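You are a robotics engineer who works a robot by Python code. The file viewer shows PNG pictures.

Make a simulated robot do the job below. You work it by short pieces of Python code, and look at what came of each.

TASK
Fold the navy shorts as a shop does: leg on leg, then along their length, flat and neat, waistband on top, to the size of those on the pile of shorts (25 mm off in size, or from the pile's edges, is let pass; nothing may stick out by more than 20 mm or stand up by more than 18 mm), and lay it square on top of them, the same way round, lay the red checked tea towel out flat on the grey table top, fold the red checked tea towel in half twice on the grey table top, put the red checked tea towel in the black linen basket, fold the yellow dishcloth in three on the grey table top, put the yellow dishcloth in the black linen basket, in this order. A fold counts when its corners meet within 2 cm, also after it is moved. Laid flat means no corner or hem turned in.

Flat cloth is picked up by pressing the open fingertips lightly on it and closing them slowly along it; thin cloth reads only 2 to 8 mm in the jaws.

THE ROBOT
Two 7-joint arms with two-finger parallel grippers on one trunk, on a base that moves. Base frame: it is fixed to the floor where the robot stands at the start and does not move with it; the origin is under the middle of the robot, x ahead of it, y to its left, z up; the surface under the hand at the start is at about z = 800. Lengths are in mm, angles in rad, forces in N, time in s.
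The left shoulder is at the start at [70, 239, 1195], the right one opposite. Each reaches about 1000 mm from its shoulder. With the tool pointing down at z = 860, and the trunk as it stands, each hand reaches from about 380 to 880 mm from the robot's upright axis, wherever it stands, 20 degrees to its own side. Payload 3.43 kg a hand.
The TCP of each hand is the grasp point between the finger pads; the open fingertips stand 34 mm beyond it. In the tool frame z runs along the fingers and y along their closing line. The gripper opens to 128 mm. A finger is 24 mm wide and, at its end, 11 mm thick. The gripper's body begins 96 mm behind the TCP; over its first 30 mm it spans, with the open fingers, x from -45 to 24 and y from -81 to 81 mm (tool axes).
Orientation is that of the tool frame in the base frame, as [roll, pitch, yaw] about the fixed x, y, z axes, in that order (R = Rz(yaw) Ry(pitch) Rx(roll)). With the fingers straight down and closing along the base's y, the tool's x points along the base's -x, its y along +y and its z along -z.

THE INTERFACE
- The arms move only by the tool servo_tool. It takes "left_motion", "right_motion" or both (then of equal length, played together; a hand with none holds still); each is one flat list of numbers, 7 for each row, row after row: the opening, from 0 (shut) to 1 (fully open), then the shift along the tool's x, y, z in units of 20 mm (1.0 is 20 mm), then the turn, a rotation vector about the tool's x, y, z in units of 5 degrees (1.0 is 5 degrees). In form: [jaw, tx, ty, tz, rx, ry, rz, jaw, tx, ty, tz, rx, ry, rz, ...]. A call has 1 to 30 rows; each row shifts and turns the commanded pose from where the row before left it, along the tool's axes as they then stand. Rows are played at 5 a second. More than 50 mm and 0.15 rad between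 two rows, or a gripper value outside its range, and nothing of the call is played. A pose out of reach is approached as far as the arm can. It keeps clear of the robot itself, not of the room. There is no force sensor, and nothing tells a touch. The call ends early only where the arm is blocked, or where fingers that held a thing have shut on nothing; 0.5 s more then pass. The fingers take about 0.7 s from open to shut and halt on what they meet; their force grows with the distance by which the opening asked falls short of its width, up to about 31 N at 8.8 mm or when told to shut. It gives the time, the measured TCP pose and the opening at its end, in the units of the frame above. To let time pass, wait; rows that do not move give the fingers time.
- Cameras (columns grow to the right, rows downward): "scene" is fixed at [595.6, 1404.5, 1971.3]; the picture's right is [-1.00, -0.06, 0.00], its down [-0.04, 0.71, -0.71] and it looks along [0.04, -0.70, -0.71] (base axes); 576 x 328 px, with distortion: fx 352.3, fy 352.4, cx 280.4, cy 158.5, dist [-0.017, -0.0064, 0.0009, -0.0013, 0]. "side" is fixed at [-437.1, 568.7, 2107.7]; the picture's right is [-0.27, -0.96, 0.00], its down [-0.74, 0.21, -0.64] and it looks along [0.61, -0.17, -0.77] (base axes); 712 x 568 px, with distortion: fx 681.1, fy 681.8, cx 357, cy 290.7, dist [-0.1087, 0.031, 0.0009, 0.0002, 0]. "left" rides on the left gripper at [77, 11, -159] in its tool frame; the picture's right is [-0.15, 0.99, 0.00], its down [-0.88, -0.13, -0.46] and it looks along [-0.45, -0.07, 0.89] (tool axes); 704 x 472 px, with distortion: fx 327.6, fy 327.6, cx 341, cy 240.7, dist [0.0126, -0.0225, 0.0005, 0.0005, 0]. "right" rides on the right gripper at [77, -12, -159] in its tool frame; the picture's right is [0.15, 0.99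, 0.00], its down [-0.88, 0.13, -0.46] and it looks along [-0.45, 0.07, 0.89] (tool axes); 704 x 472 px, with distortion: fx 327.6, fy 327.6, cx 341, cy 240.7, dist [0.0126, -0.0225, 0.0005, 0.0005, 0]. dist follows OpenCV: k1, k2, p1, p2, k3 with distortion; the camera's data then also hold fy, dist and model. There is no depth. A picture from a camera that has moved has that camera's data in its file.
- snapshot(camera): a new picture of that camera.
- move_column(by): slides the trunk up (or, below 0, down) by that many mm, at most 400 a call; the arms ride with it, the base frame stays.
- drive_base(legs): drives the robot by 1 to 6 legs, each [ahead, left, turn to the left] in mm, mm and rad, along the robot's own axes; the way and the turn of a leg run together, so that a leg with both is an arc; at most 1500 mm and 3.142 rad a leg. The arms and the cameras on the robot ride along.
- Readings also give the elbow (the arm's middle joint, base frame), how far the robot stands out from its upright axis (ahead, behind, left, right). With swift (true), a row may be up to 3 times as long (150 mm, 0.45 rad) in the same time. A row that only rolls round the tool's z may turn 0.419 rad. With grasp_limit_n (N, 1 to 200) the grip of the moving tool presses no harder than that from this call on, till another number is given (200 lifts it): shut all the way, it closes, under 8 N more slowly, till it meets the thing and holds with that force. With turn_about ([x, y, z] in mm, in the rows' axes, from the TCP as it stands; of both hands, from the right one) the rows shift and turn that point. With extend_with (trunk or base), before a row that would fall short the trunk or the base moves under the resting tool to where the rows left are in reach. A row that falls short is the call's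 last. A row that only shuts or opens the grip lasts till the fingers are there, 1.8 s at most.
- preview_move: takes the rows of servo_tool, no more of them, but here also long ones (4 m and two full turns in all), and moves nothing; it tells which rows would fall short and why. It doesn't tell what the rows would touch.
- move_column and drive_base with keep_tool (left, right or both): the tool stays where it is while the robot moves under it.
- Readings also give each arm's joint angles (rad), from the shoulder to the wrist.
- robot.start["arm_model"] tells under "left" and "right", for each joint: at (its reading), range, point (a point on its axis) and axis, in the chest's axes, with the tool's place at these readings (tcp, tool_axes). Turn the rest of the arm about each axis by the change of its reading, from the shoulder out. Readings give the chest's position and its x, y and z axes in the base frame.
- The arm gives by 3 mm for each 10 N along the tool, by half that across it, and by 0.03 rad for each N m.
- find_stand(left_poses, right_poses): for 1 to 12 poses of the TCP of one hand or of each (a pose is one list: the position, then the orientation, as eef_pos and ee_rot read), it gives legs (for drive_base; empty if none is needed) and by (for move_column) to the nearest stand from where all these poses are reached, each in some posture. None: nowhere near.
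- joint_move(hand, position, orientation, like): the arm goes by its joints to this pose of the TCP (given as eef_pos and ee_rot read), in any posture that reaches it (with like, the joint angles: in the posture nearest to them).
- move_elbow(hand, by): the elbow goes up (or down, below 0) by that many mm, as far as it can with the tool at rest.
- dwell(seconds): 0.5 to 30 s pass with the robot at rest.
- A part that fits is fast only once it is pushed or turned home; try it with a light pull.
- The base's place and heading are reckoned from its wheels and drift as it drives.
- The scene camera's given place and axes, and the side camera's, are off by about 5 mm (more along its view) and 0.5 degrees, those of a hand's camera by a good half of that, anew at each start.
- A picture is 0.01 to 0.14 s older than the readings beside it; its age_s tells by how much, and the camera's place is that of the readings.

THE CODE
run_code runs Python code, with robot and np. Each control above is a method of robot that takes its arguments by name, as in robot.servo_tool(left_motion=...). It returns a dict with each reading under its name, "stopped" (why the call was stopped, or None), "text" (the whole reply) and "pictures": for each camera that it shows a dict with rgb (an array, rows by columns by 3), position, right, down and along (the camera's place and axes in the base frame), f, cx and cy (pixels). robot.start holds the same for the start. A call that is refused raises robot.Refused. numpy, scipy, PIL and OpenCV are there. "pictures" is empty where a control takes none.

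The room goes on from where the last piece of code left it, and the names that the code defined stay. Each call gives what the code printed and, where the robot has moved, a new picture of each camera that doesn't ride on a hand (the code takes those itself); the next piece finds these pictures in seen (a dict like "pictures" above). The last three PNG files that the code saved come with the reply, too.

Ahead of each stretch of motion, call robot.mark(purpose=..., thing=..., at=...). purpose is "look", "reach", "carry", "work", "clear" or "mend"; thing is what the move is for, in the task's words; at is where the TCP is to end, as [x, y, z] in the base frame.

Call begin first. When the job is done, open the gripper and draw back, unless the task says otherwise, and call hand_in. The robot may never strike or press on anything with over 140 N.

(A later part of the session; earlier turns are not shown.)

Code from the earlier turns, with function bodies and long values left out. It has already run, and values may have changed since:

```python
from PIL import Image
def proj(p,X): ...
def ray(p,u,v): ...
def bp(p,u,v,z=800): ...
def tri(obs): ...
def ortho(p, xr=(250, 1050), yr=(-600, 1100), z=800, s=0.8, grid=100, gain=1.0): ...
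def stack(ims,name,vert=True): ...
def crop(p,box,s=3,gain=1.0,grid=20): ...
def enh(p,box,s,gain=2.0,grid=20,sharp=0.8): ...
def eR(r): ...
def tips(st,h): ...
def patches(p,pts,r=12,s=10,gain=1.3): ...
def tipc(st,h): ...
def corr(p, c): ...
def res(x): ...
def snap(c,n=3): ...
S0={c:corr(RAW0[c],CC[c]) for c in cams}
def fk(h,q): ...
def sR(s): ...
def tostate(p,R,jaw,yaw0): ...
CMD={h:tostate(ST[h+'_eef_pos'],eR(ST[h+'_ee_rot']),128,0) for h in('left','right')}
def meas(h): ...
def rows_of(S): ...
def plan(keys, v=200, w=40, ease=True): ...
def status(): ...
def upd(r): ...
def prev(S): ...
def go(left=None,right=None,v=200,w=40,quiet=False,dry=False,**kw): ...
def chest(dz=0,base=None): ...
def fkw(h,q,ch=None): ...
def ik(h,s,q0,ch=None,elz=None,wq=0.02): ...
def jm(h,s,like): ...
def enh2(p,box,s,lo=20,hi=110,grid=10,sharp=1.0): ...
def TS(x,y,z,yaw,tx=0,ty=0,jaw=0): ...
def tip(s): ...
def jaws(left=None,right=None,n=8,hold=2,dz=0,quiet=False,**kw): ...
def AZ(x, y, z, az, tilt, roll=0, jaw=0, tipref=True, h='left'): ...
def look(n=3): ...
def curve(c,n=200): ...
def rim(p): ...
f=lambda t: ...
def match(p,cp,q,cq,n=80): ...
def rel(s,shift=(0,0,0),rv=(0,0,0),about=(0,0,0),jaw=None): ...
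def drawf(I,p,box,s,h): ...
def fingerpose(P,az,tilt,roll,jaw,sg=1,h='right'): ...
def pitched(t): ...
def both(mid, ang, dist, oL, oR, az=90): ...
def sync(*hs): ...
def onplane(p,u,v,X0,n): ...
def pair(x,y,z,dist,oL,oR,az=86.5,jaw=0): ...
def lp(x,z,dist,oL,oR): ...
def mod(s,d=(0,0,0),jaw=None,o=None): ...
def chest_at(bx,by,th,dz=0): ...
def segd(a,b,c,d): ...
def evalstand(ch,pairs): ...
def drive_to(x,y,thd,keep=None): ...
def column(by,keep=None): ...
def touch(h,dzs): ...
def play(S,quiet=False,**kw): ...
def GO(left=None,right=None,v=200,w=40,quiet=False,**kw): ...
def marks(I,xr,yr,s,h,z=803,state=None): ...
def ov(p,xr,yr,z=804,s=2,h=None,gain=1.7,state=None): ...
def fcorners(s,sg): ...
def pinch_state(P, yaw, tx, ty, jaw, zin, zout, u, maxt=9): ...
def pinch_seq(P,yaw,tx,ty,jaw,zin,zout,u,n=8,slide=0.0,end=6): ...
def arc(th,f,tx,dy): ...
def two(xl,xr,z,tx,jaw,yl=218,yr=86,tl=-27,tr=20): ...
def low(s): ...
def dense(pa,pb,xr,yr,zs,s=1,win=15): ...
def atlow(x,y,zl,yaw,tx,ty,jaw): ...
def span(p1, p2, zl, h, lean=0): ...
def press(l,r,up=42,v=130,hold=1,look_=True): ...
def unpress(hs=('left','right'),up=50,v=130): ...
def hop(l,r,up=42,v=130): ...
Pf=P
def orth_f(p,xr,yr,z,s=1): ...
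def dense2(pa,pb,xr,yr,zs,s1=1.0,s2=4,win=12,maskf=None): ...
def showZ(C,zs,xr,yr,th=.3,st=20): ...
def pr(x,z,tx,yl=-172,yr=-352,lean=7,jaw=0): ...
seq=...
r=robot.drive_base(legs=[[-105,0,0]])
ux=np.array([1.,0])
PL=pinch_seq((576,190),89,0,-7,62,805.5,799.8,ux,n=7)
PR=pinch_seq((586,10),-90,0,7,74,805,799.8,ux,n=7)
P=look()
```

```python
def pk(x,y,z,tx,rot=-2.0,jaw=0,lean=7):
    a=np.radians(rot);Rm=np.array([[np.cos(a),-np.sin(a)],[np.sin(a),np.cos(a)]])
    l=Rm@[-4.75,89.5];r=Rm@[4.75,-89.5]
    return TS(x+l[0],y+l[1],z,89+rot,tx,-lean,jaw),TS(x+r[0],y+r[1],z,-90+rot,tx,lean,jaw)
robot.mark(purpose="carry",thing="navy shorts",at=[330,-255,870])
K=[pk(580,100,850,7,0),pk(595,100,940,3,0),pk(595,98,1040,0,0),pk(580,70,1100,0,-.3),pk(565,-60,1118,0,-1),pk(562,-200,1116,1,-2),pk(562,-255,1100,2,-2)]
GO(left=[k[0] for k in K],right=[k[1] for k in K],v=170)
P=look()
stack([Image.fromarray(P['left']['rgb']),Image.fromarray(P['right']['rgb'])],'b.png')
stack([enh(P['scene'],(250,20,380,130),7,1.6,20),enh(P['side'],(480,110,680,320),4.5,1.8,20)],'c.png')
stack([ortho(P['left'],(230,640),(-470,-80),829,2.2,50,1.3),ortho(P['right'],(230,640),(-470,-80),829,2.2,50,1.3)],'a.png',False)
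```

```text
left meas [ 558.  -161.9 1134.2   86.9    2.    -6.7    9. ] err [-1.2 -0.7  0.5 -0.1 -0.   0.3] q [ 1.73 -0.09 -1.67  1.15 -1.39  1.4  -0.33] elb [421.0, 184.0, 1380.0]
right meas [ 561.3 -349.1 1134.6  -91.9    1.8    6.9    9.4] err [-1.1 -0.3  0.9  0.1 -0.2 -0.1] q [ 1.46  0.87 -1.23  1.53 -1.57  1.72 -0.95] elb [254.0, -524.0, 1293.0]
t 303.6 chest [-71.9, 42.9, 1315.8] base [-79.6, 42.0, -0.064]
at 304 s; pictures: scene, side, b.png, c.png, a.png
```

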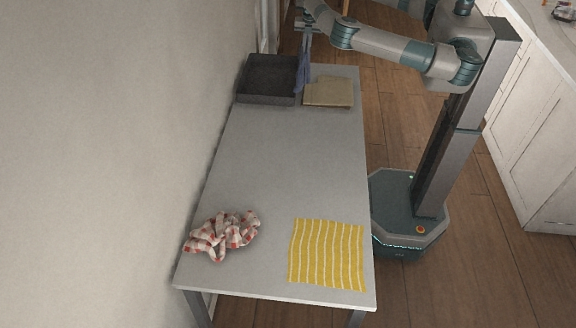

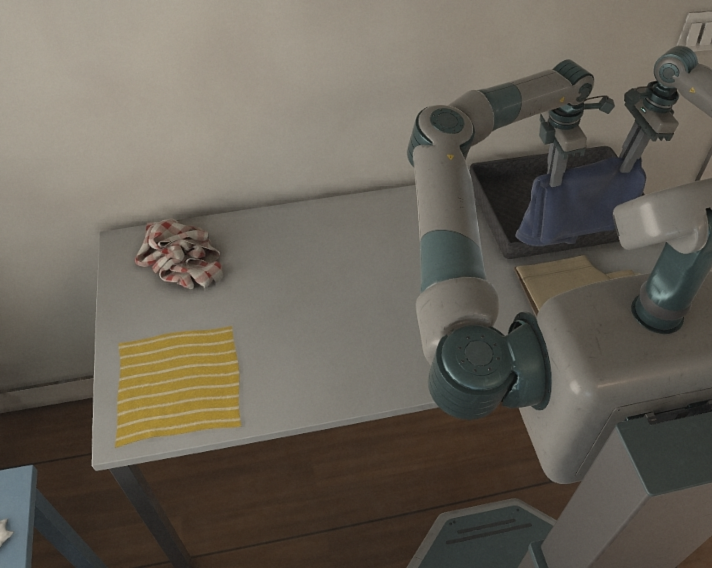

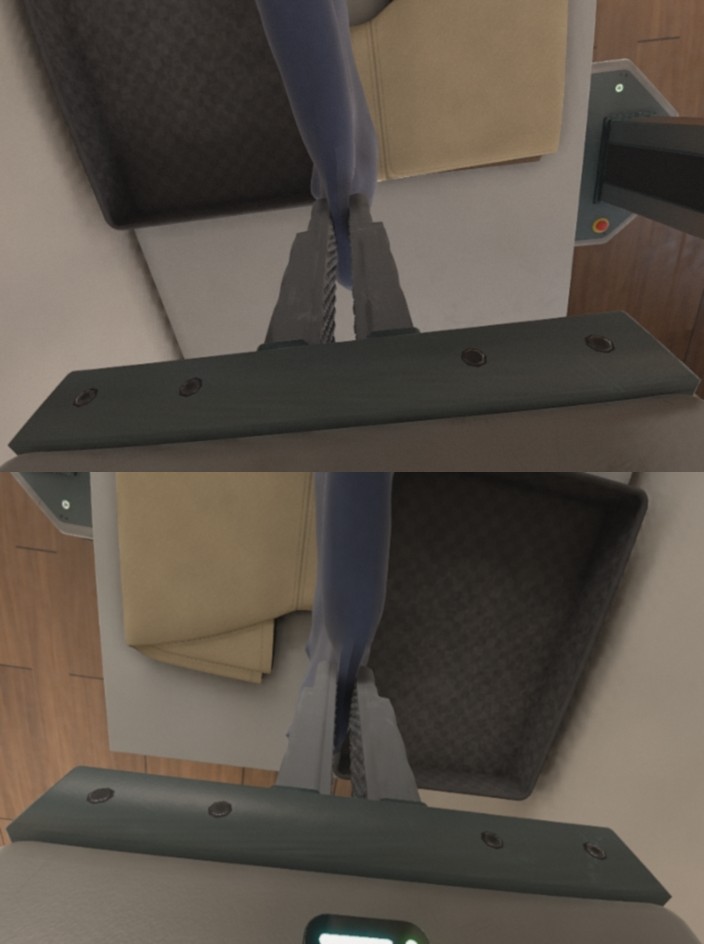

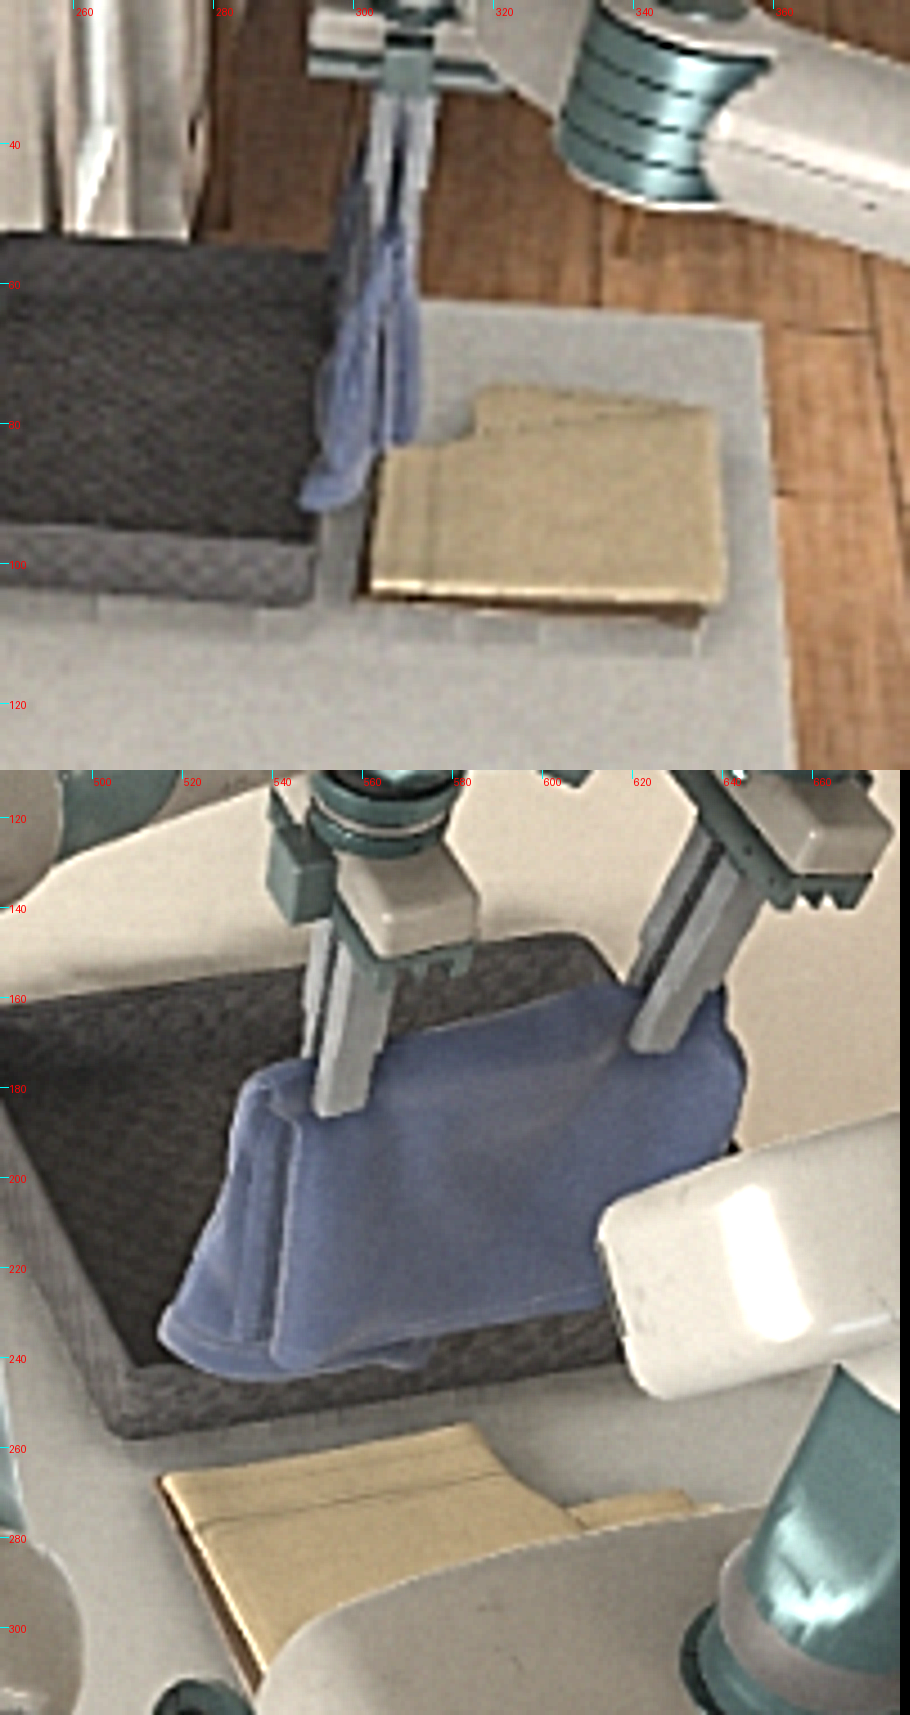

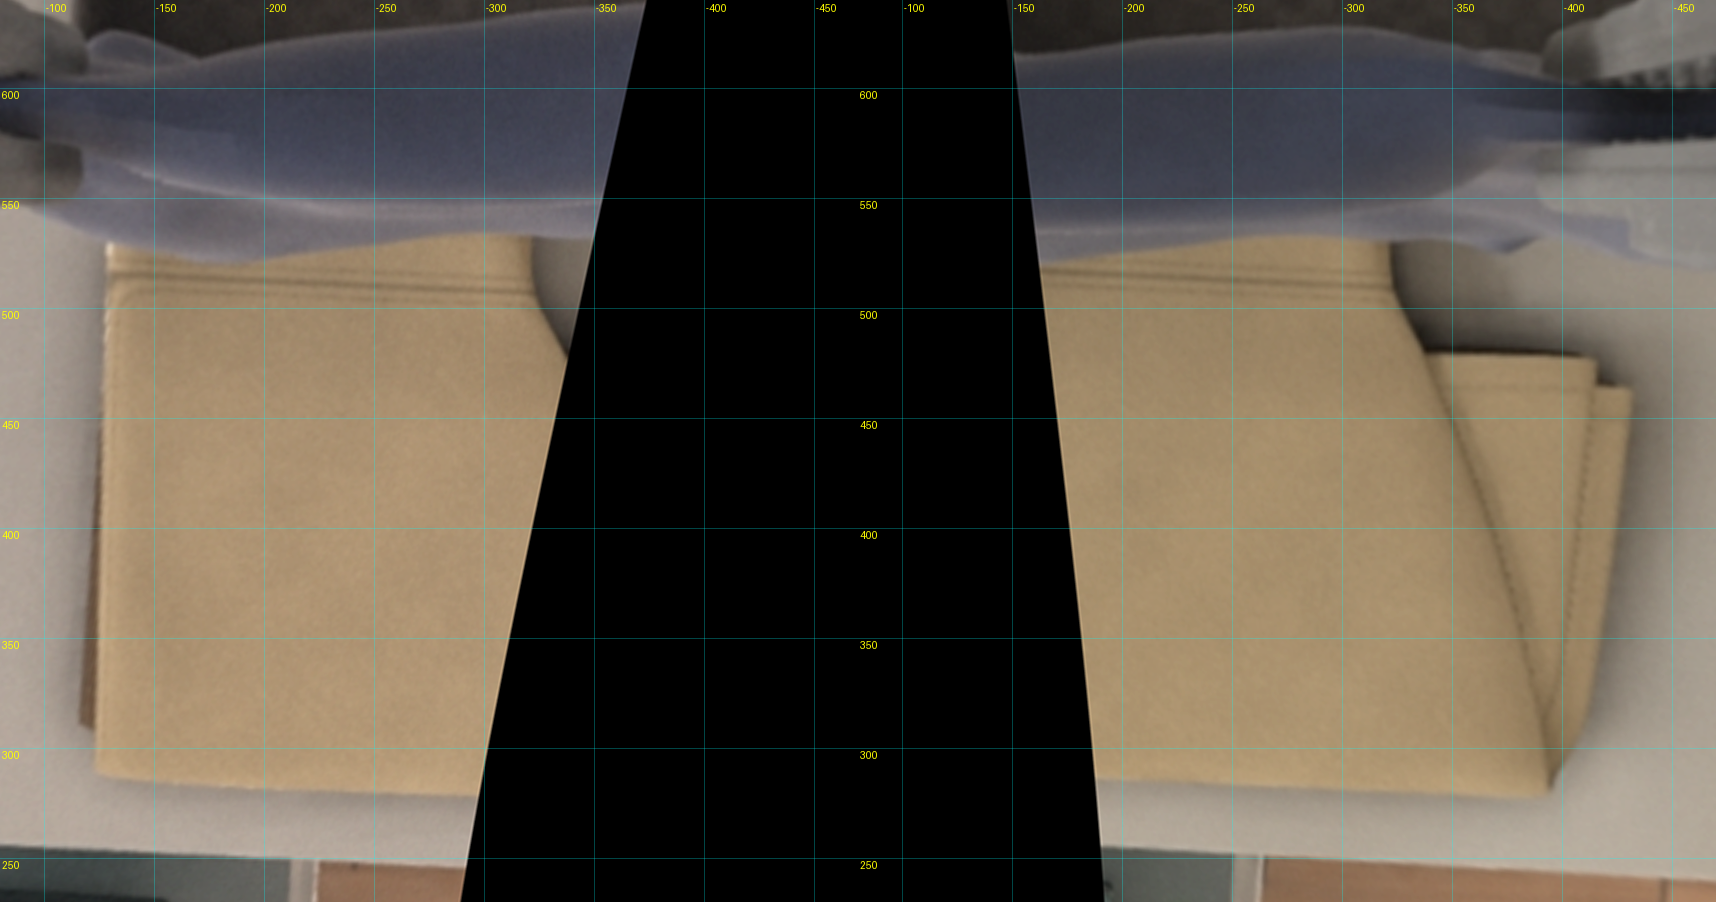

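```python
print('band left corner',tri([(P['scene'],293,91),(P['side'],515,235)]))
print('hem bottom leg',tri([(P['scene'],307,83),(P['side'],540,240)]))
print('basket corner',tri([(P['scene'],294.5,97),(P['side'],505,241)]))
K=[pk(535,-255,1068,7),pk(505,-255,1035,12),pk(465,-255,995,18),pk(425,-255,950,22),pk(390,-255,905,24),pk(362,-255,868,24),pk(345,-255,848,22)]
go(left=[k[0] for k in K],right=[k[1] for k in K],v=110,dry=True)
print([round(low(k[0])) for k in K])
```

```text
band left corner (array([ 604.49, -138.42,  894.66]), [array([0.3, 0.5]), array([ 0.4, -1.1])])
hem bottom leg (array([ 535.29, -163.96,  934.31]), [array([-0.1, -0.2]), array([-0.1,  0.4])])
basket corner (array([ 597.33, -108.48,  882.74]), [array([-0.1, -0.2]), array([-0.2,  0.4])])
preview 17 rows: every row is in reach
[1065, 1031, 990, 944, 899, 862, 842]
at 305 s; pictures: scene, side
```

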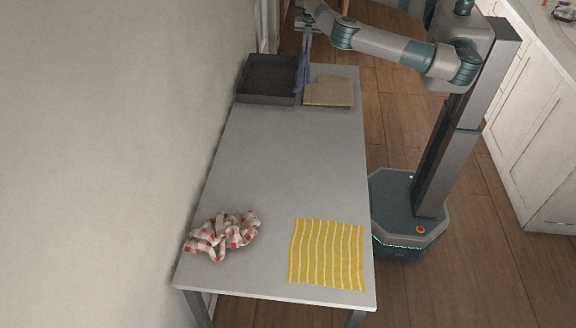

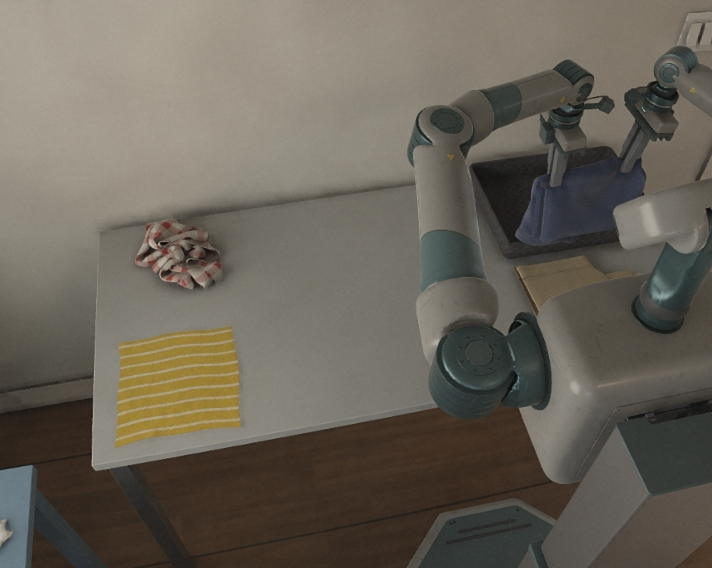

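```python
K=[pk(538,-255,1078,8),pk(524,-255,1035,16),pk(506,-255,992,22),pk(462,-255,972,24),pk(415,-255,945,24),pk(378,-255,905,24)]
GO(left=[k[0] for k in K],right=[k[1] for k in K],v=100)
P=look()
stack([Image.fromarray(P['left']['rgb']),Image.fromarray(P['right']['rgb'])],'b.png')
stack([enh(P['scene'],(270,40,380,120),8,1.6,20),enh(P['side'],(480,180,680,340),4.5,1.8,20)],'c.png')
stack([ortho(P['left'],(230,640),(-470,-80),835,2.2,50,1.5),ortho(P['right'],(230,640),(-470,-80),835,2.2,50,1.5)],'a.png',False)
```

```text
left meas [ 361.4 -161.3  936.2   87.    23.9   -6.8    8.3] err [-1.2  0.1  0.4 -0.  -0.1  0.2] q [ 1.58 -0.22 -2.04  1.87 -2.14  1.3   0.72] elb [410.0, 132.0, 1304.0]
right meas [ 364.7 -348.6  936.8  -91.8   24.1    7.1    9.4] err [-1.1  0.   1.   0.2  0.1  0.1] q [ 0.88  1.36 -1.35  2.32 -2.3   1.   -0.49] elb [47.0, -616.0, 1245.0]
t 308.9 chest [-74.1, 42.2, 1315.0] base [-79.6, 42.1, -0.064]
at 309 s; pictures: scene, side, b.png, c.png, a.png
```

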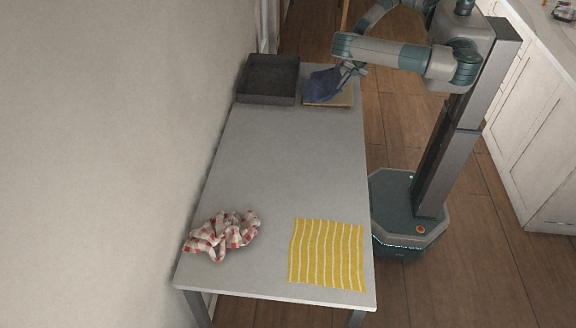

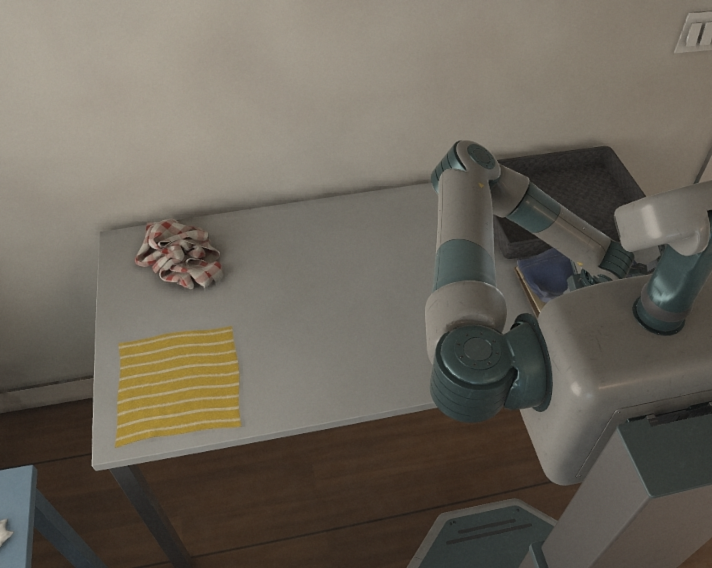

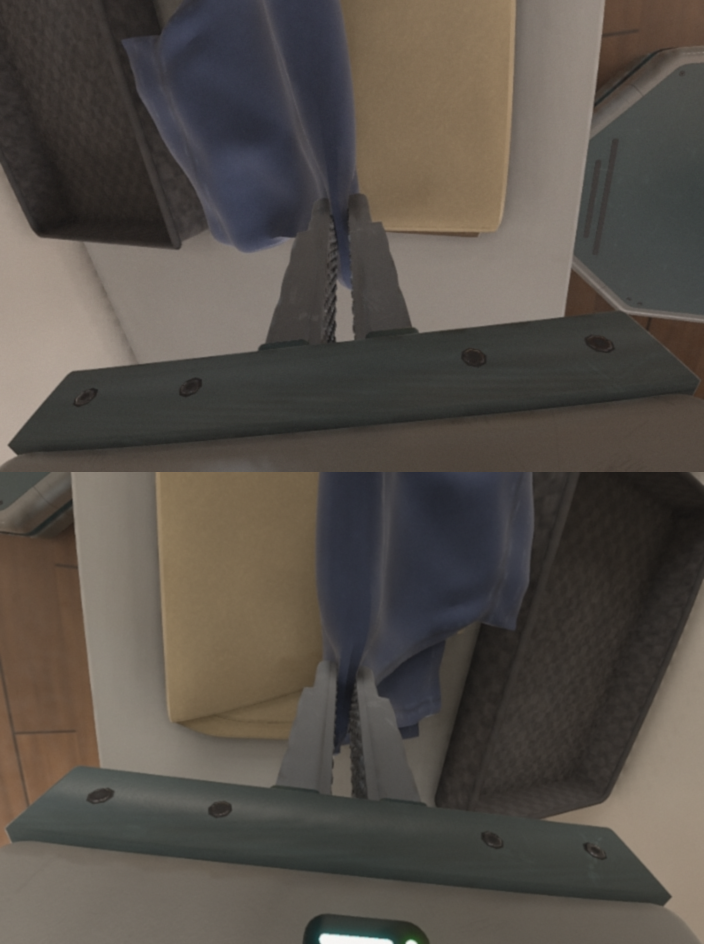

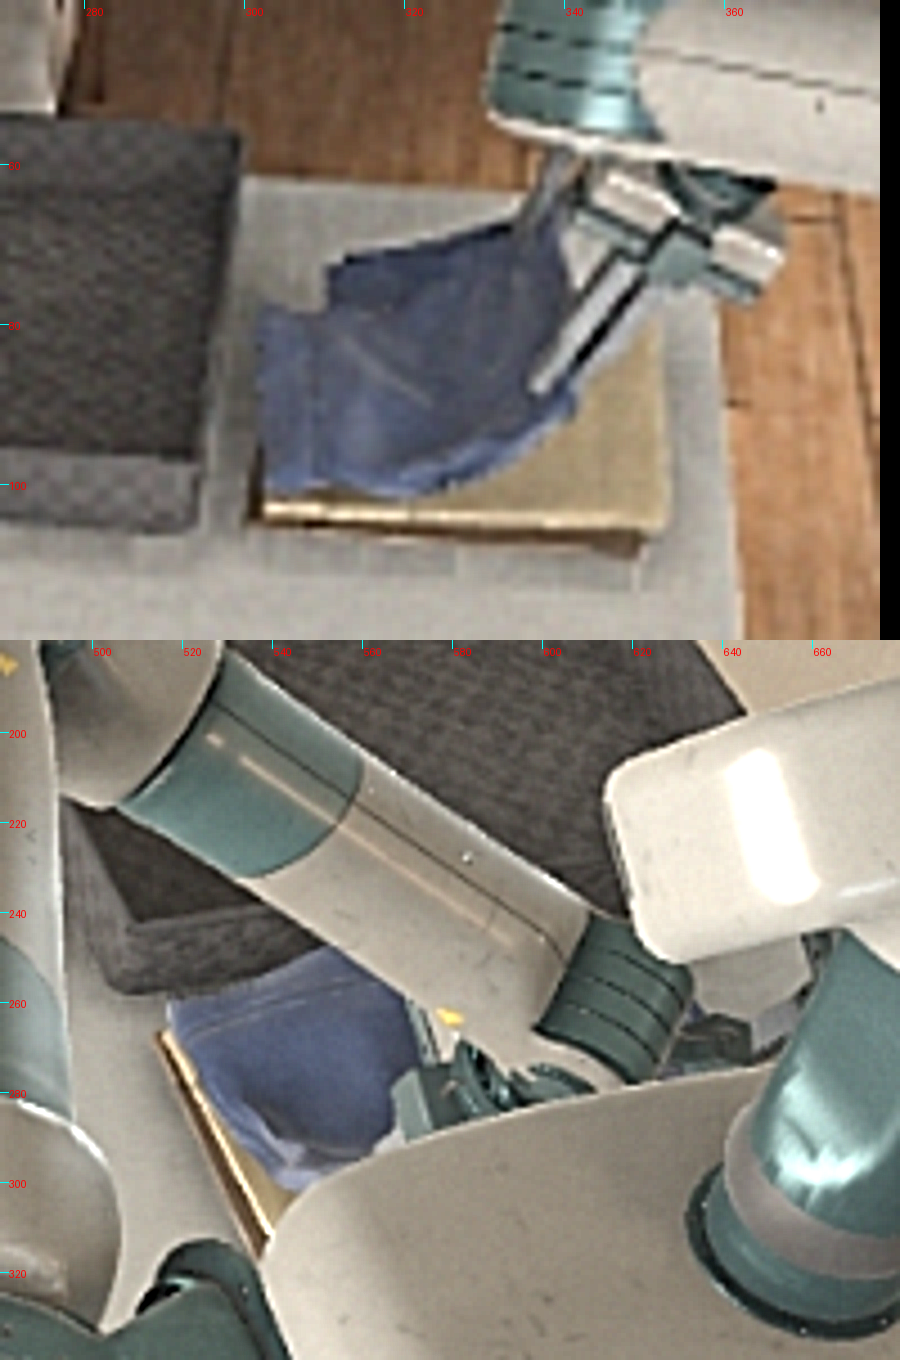

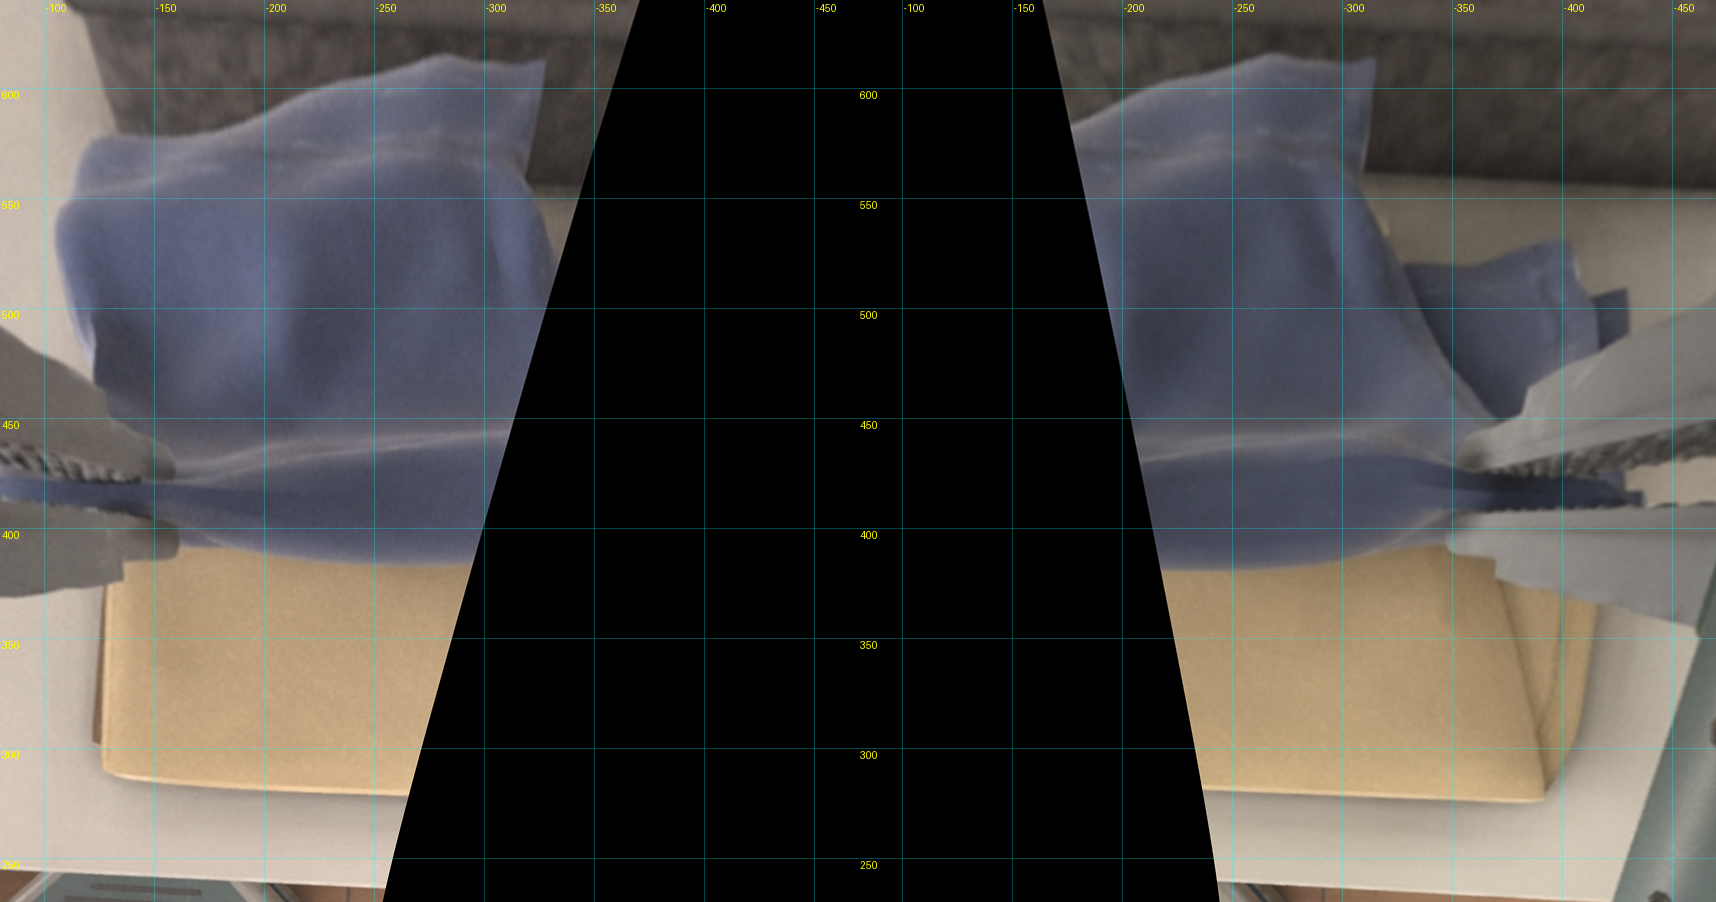

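```python
K=[pk(357,-255,873,23),pk(345,-255,851,20),pk(342,-255,841,17)]
GO(left=[k[0] for k in K],right=[k[1] for k in K],v=70)
def relseq(h,zin,zout,jaws_):
    c=CMD[h].copy();a=np.radians(c[3]-90 if h=='left' else c[3]+90);uu=np.array([np.cos(a),np.sin(a)])
    Pp=tip(c)[:2]+uu*6
    return [c]+[pinch_state(Pp,c[3],0,c[5],j,zin,zout,uu,maxt=16) for j in jaws_]
js=[14,24,38,54,70,76]
OL=relseq('left',840,834,js);OR=relseq('right',840,834,js)
print(np.round(OL,1))
play({'left':np.array(OL+[OL[-1]]),'right':np.array(OR+[OR[-1]])})
P=look()
stack([Image.fromarray(P['left']['rgb']),Image.fromarray(P['right']['rgb'])],'b.png')
stack([enh(P['scene'],(270,40,380,120),8,1.6,20)],'c.png')
```

```text
left meas [ 328.8 -161.   877.2   87.    17.6   -6.8    9. ] err [-1.7  0.3  3.9  0.   0.6  0.2] q [ 1.42 -0.21 -2.05  1.82 -2.18  1.27  0.67] elb [405.0, 139.0, 1239.0]
right meas [ 331.6 -347.3  877.5  -92.1   17.4    7.1    9.7] err [-2.1  1.4  4.2 -0.1  0.4  0.1] q [ 0.8   1.32 -1.41  2.26 -2.31  0.97 -0.5 ] elb [51.0, -611.0, 1225.0]
t 310.7 chest [-75.8, 43.9, 1315.7] base [-79.6, 42.1, -0.064]
[[ 330.5 -161.3  873.3   87.    17.    -7.     0. ]
 [ 331.  -160.9  872.6   87.    12.1   -7.6   14. ]
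 [ 327.9 -160.7  872.6   87.     8.7   -7.5   24. ]
 [ 322.4 -160.5  872.6   87.     6.2   -7.3   38. ]
 [ 315.3 -160.1  872.6   87.     4.6   -7.2   54. ]
 [ 307.8 -159.7  872.5   87.     3.7   -7.2   70. ]
 [ 305.  -159.6  872.5   87.     3.4   -7.2   76. ]]
left meas [ 305.1 -159.8  873.6   87.2    4.    -7.3   76.7] err [ 0.1 -0.2  1.1  0.2  0.6 -0.1] q [ 1.39 -0.14 -1.98  1.79 -1.98  1.16  0.5 ] elb [411.0, 164.0, 1227.0]
right meas [ 307.  -346.8  873.7  -91.7    4.5    6.7   76. ] err [-0.8  0.5  1.2  0.3  0.4 -0.1] q [ 0.9   1.29 -1.46  2.21 -2.04  1.13 -0.62] elb [71.0, -607.0, 1225.0]
t 312.3 chest [-74.1, 42.5, 1314.8] base [-79.5, 42.1, -0.064]
at 313 s; pictures: scene, side, b.png, c.png
```

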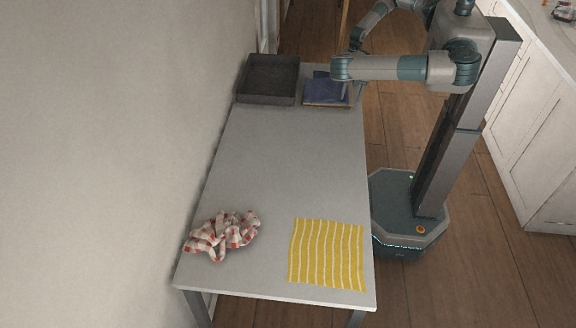

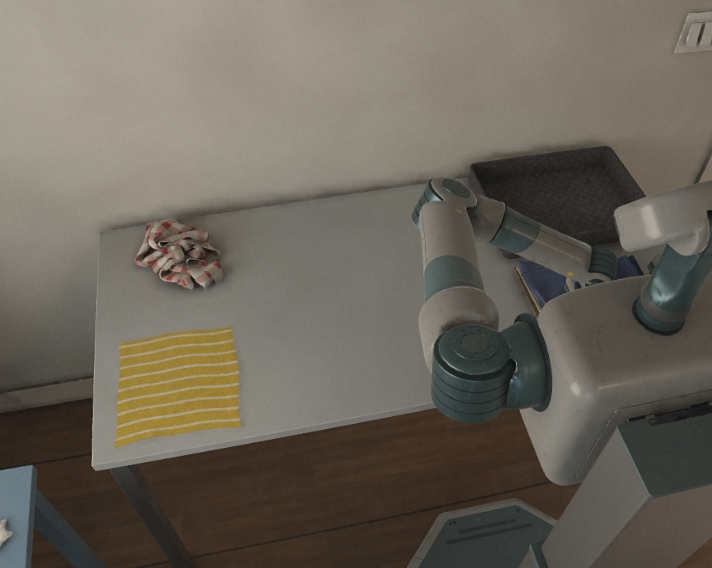

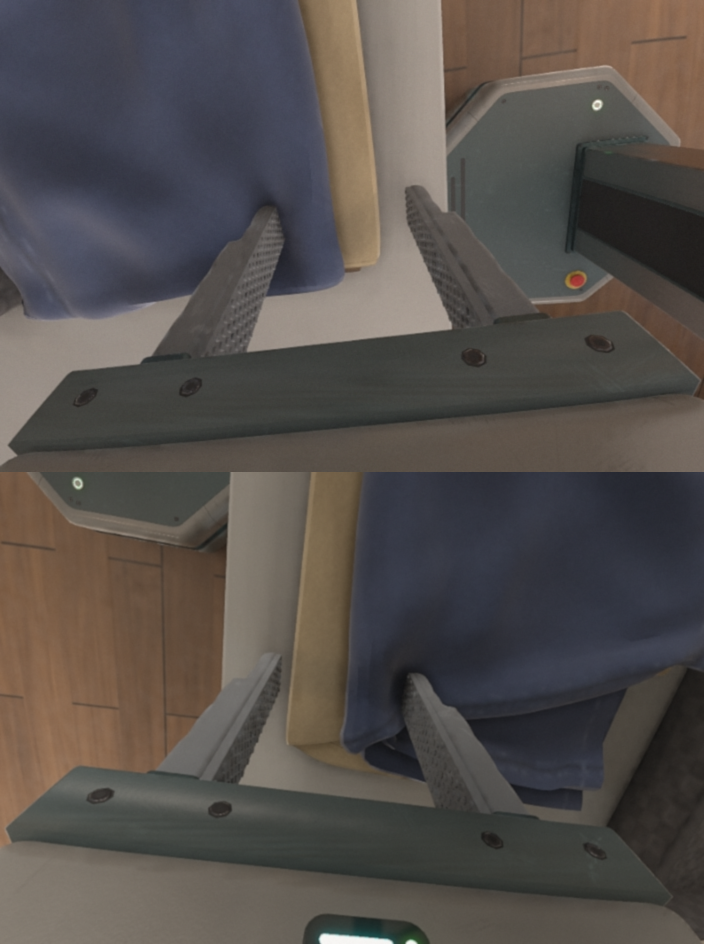

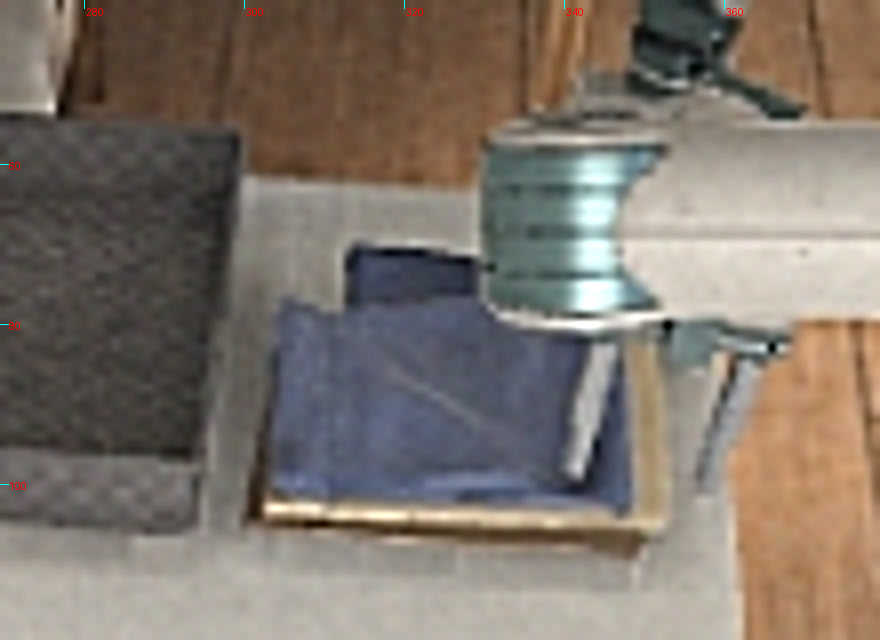

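```python
robot.mark(purpose="clear",thing="navy shorts",at=[410,-150,990])
GO(left=[mod(CMD['left'],(2,0,45)),TS(405,-160,955,87,0,-22,76)],right=[mod(CMD['right'],(2,0,45)),TS(405,-365,955,-92,0,24,76)],v=150)
P=look(8);Pg=P
stack([Image.fromarray(P['left']['rgb']),Image.fromarray(P['right']['rgb'])],'b.png')
stack([ortho(P['left'],(240,600),(-470,-80),845,2.3,50,1.6),ortho(P['right'],(240,600),(-470,-80),845,2.3,50,1.6)],'a.png',False)
stack([enh(P['scene'],(270,40,380,120),8,1.6,20)],'c.png')
def showZ(C,zs,xr,yr,th=.3,st=20,z0=801):
    Z=np.array(zs)[C.argmax(0)];M=C.max(0)
    for x in range(xr[1]-10,xr[0],-st): print(x,' '.join('%4s'%(int(Z[xr[1]-x,yr[1]-y]-z0) if M[xr[1]-x,yr[1]-y]>th else '.') for y in range(yr[1]-10,yr[0],-st)))
    print('   ',' '.join('%4d'%y for y in range(yr[1]-10,yr[0],-st)))
zs=np.arange(830,890,1.0);xr=(280,570);yr=(-430,-110)
C2=dense2(P['left'],P['right'],xr,yr,zs,3,14,14);showZ(C2,zs,xr,yr,.6,20,830)
print(P['left']['position'],P['right']['position'])
```

```text
left meas [ 403.7 -146.9  986.8   87.2    0.3  -21.8   76.3] err [-1.3  0.4  0.3  0.2  0.3  0.2] q [ 1.5   0.12 -1.79  1.82 -1.79  1.    0.2 ] elb [435.0, 272.0, 1279.0]
right meas [ 403.6 -378.5  987.7  -92.     0.    24.    76. ] err [-1.4  0.3  1.6 -0.   0.   0. ] q [ 1.08  1.27 -1.26  1.86 -1.37  1.26 -1.11] elb [92.0, -606.0, 1251.0]
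t 314.7 chest [-73.5, 42.7, 1315.8] base [-79.6, 42.0, -0.064]
560    .    .    .    .    .    .    .   26    .    .    .    .    .    .    .    .
540    .    .    .    .   11   32   35   39   39   37    .    .    .    .    .    .
520    .    .    .    .   20   35   37   37   36   36    .    .    .    .    .    .
500    .    .    .    .   28   37   35   34   34   33    .    .    .    .    .    .
480    .    .    .    .   35   35   33   32   32   32   28    .    .    .    .    .
460    .    .    .   11   33   33   29   29   30   29   28    .    .    .    .    .
440    .    .    .   30   31   30   26   26   25   25   25    .    .    .    .    .
420    .    .   13   26   26   24   23   21   22   22   25   27    .    .    .    .
400    .    .    .   24   23   23   20   20   22   23   24   24    .    .    .    .
380    .    .    .   23   22   21   19   20   22   24   23   22    .    .    .    .
360    .    .    .   25   25   24   22   23   24   24   22    .    .    .    .    .
340    .    .    .   26   26   26   27   27   28   30   33    .    .    .    .    .
320    .    .    .   12   26   28   29   29   30   35   22    .    .    .    .    .
300    .    .    .    .    .    .    .    .    .    .    .    .    .    .    .    .
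    -120 -140 -160 -180 -200 -220 -240 -260 -280 -300 -320 -340 -360 -380 -400 -420
[ 387.81 -162.22 1158.58] [ 394.77 -373.09 1163.03]
at 315 s; pictures: scene, side, b.png, a.png, c.png
```

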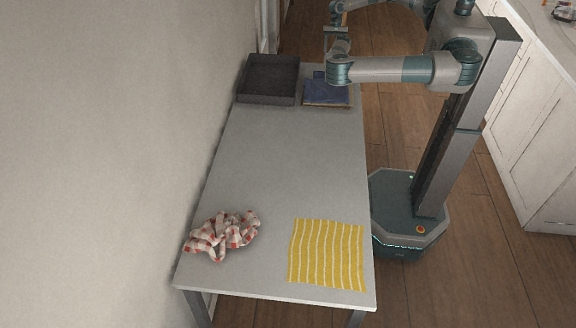

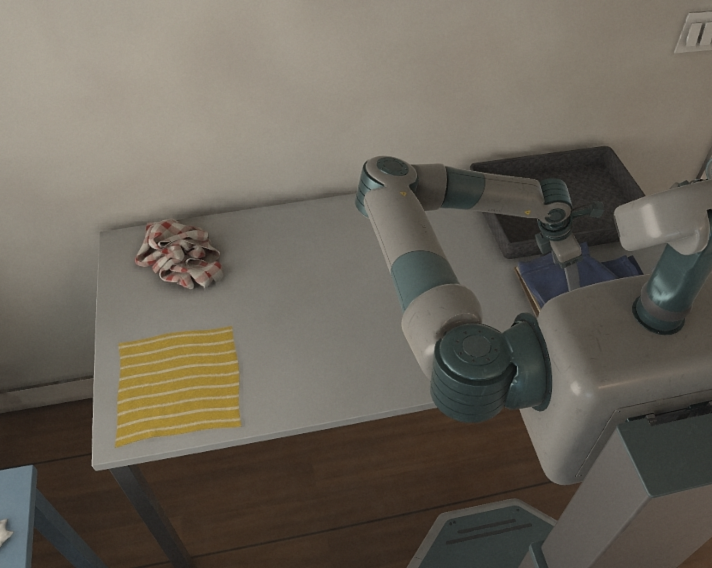

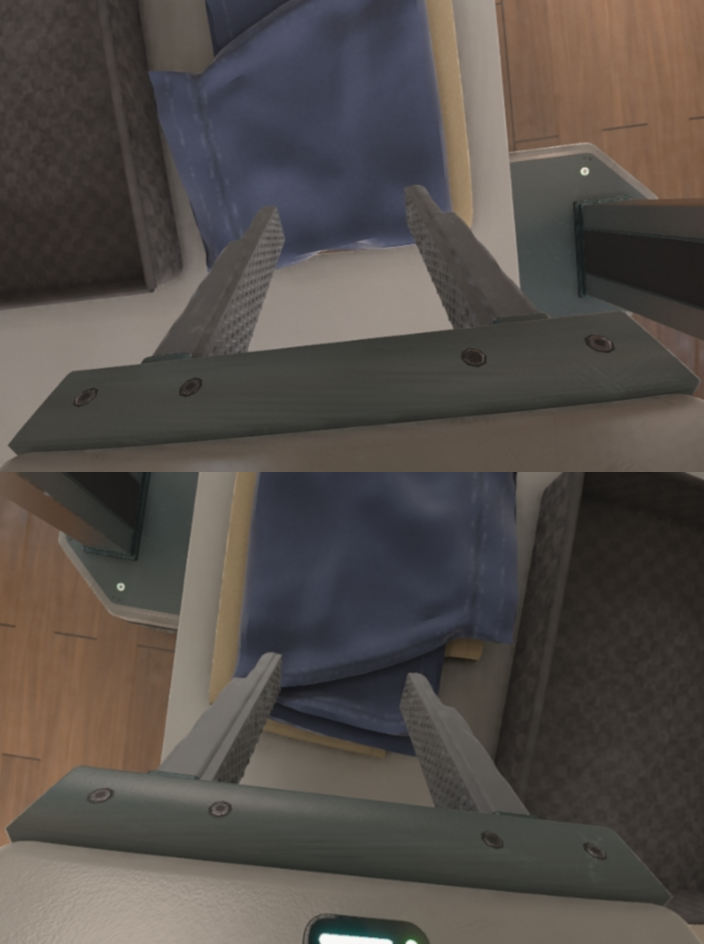

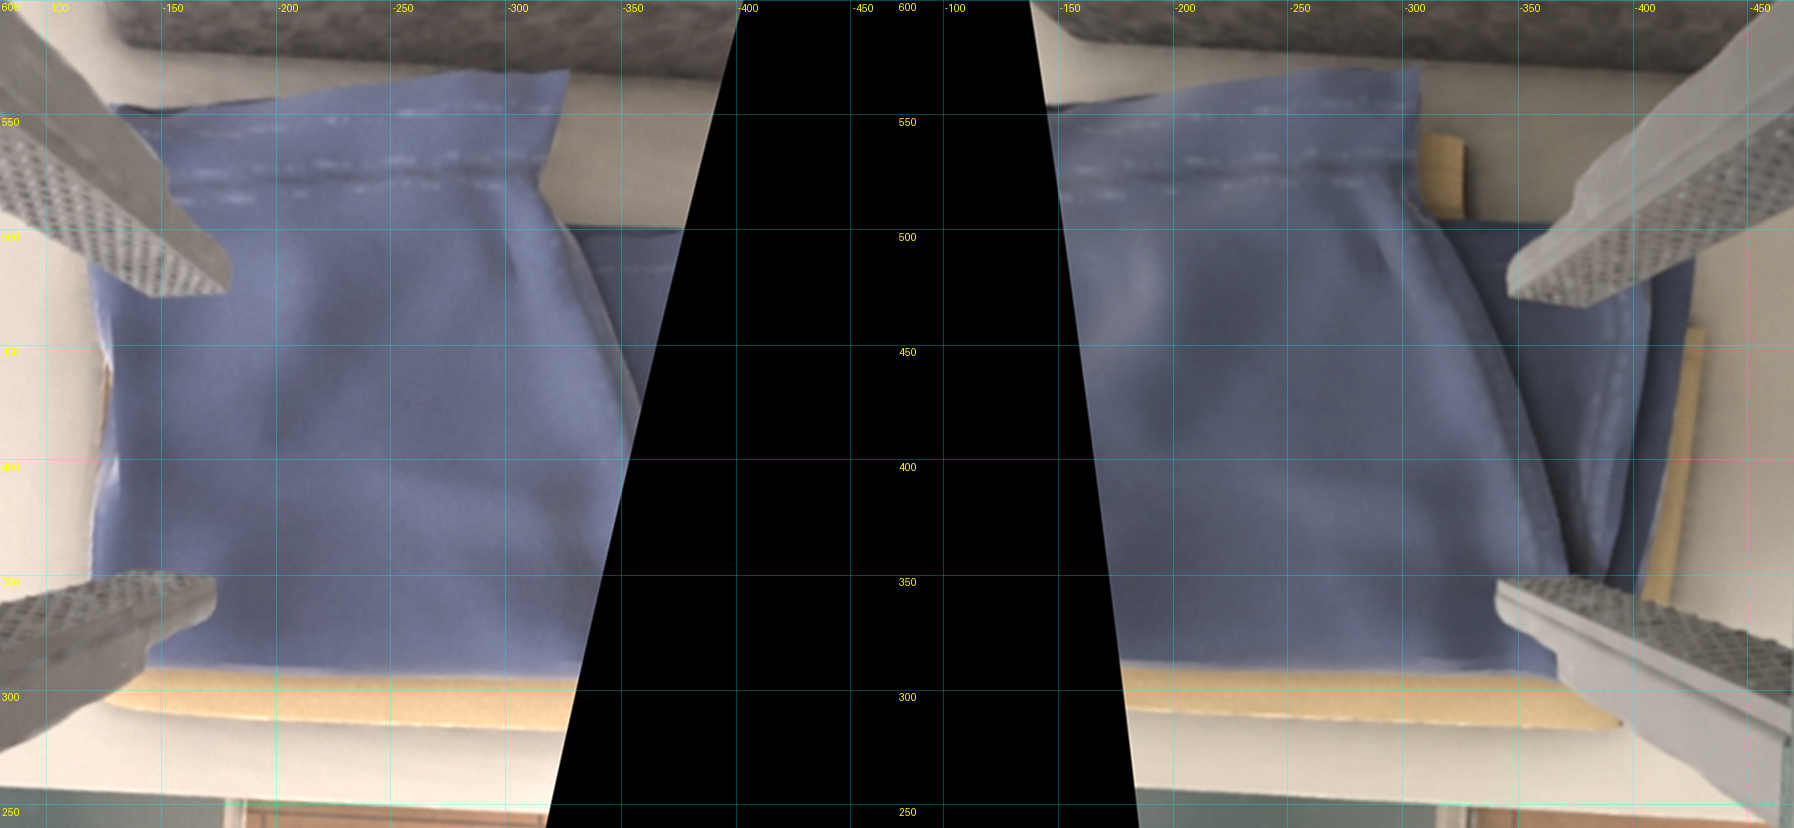

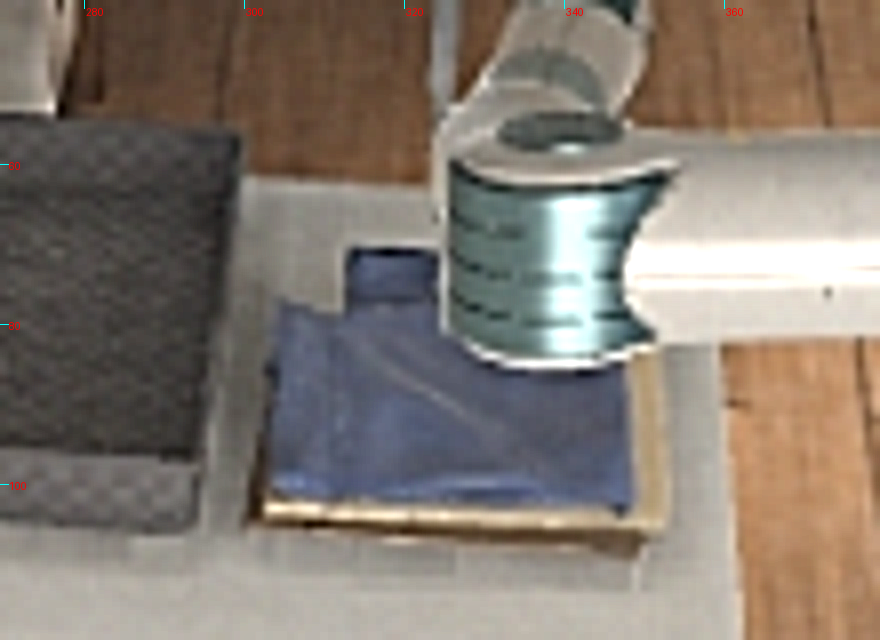

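```python
robot.mark(purpose="work",thing="navy shorts",at=[320,-160,875])
GO(left=[TS(318,-128,905,87,3,-20,110)],right=[TS(312,-385,905,-92,3,24,110)],v=130)
P=look(6)
stack([Image.fromarray(P['left']['rgb']),Image.fromarray(P['right']['rgb'])],'b.png')
stack([enh2(P['left'],(240,60,480,260),4,15,130,20,0.6),enh2(P['right'],(240,60,480,260),4,15,130,20,0.6)],'c.png',False)
stack([ortho(P['left'],(240,600),(-470,-80),845,2.3,50,1.6),ortho(P['right'],(240,600),(-470,-80),845,2.3,50,1.6)],'a.png',False)
```

```text
left meas [ 315.6 -116.4  937.2   87.     3.1  -19.9  110.2] err [-0.7 -0.   0.3 -0.   0.1  0.1] q [ 1.42  0.11 -1.89  2.06 -2.11  1.08  0.54] elb [430.0, 268.0, 1242.0]
right meas [ 308.9 -398.7  936.6  -92.     2.8   24.2  109.8] err [-1.4  0.1  0.6 -0.  -0.2  0.2] q [ 0.89  1.48 -1.32  2.04 -1.43  0.99 -1.19] elb [8.0, -624.0, 1279.0]
t 316.5 chest [-74.0, 42.7, 1315.7] base [-79.6, 42.1, -0.064]
at 316 s; pictures: scene, side, b.png, c.png, a.png
```

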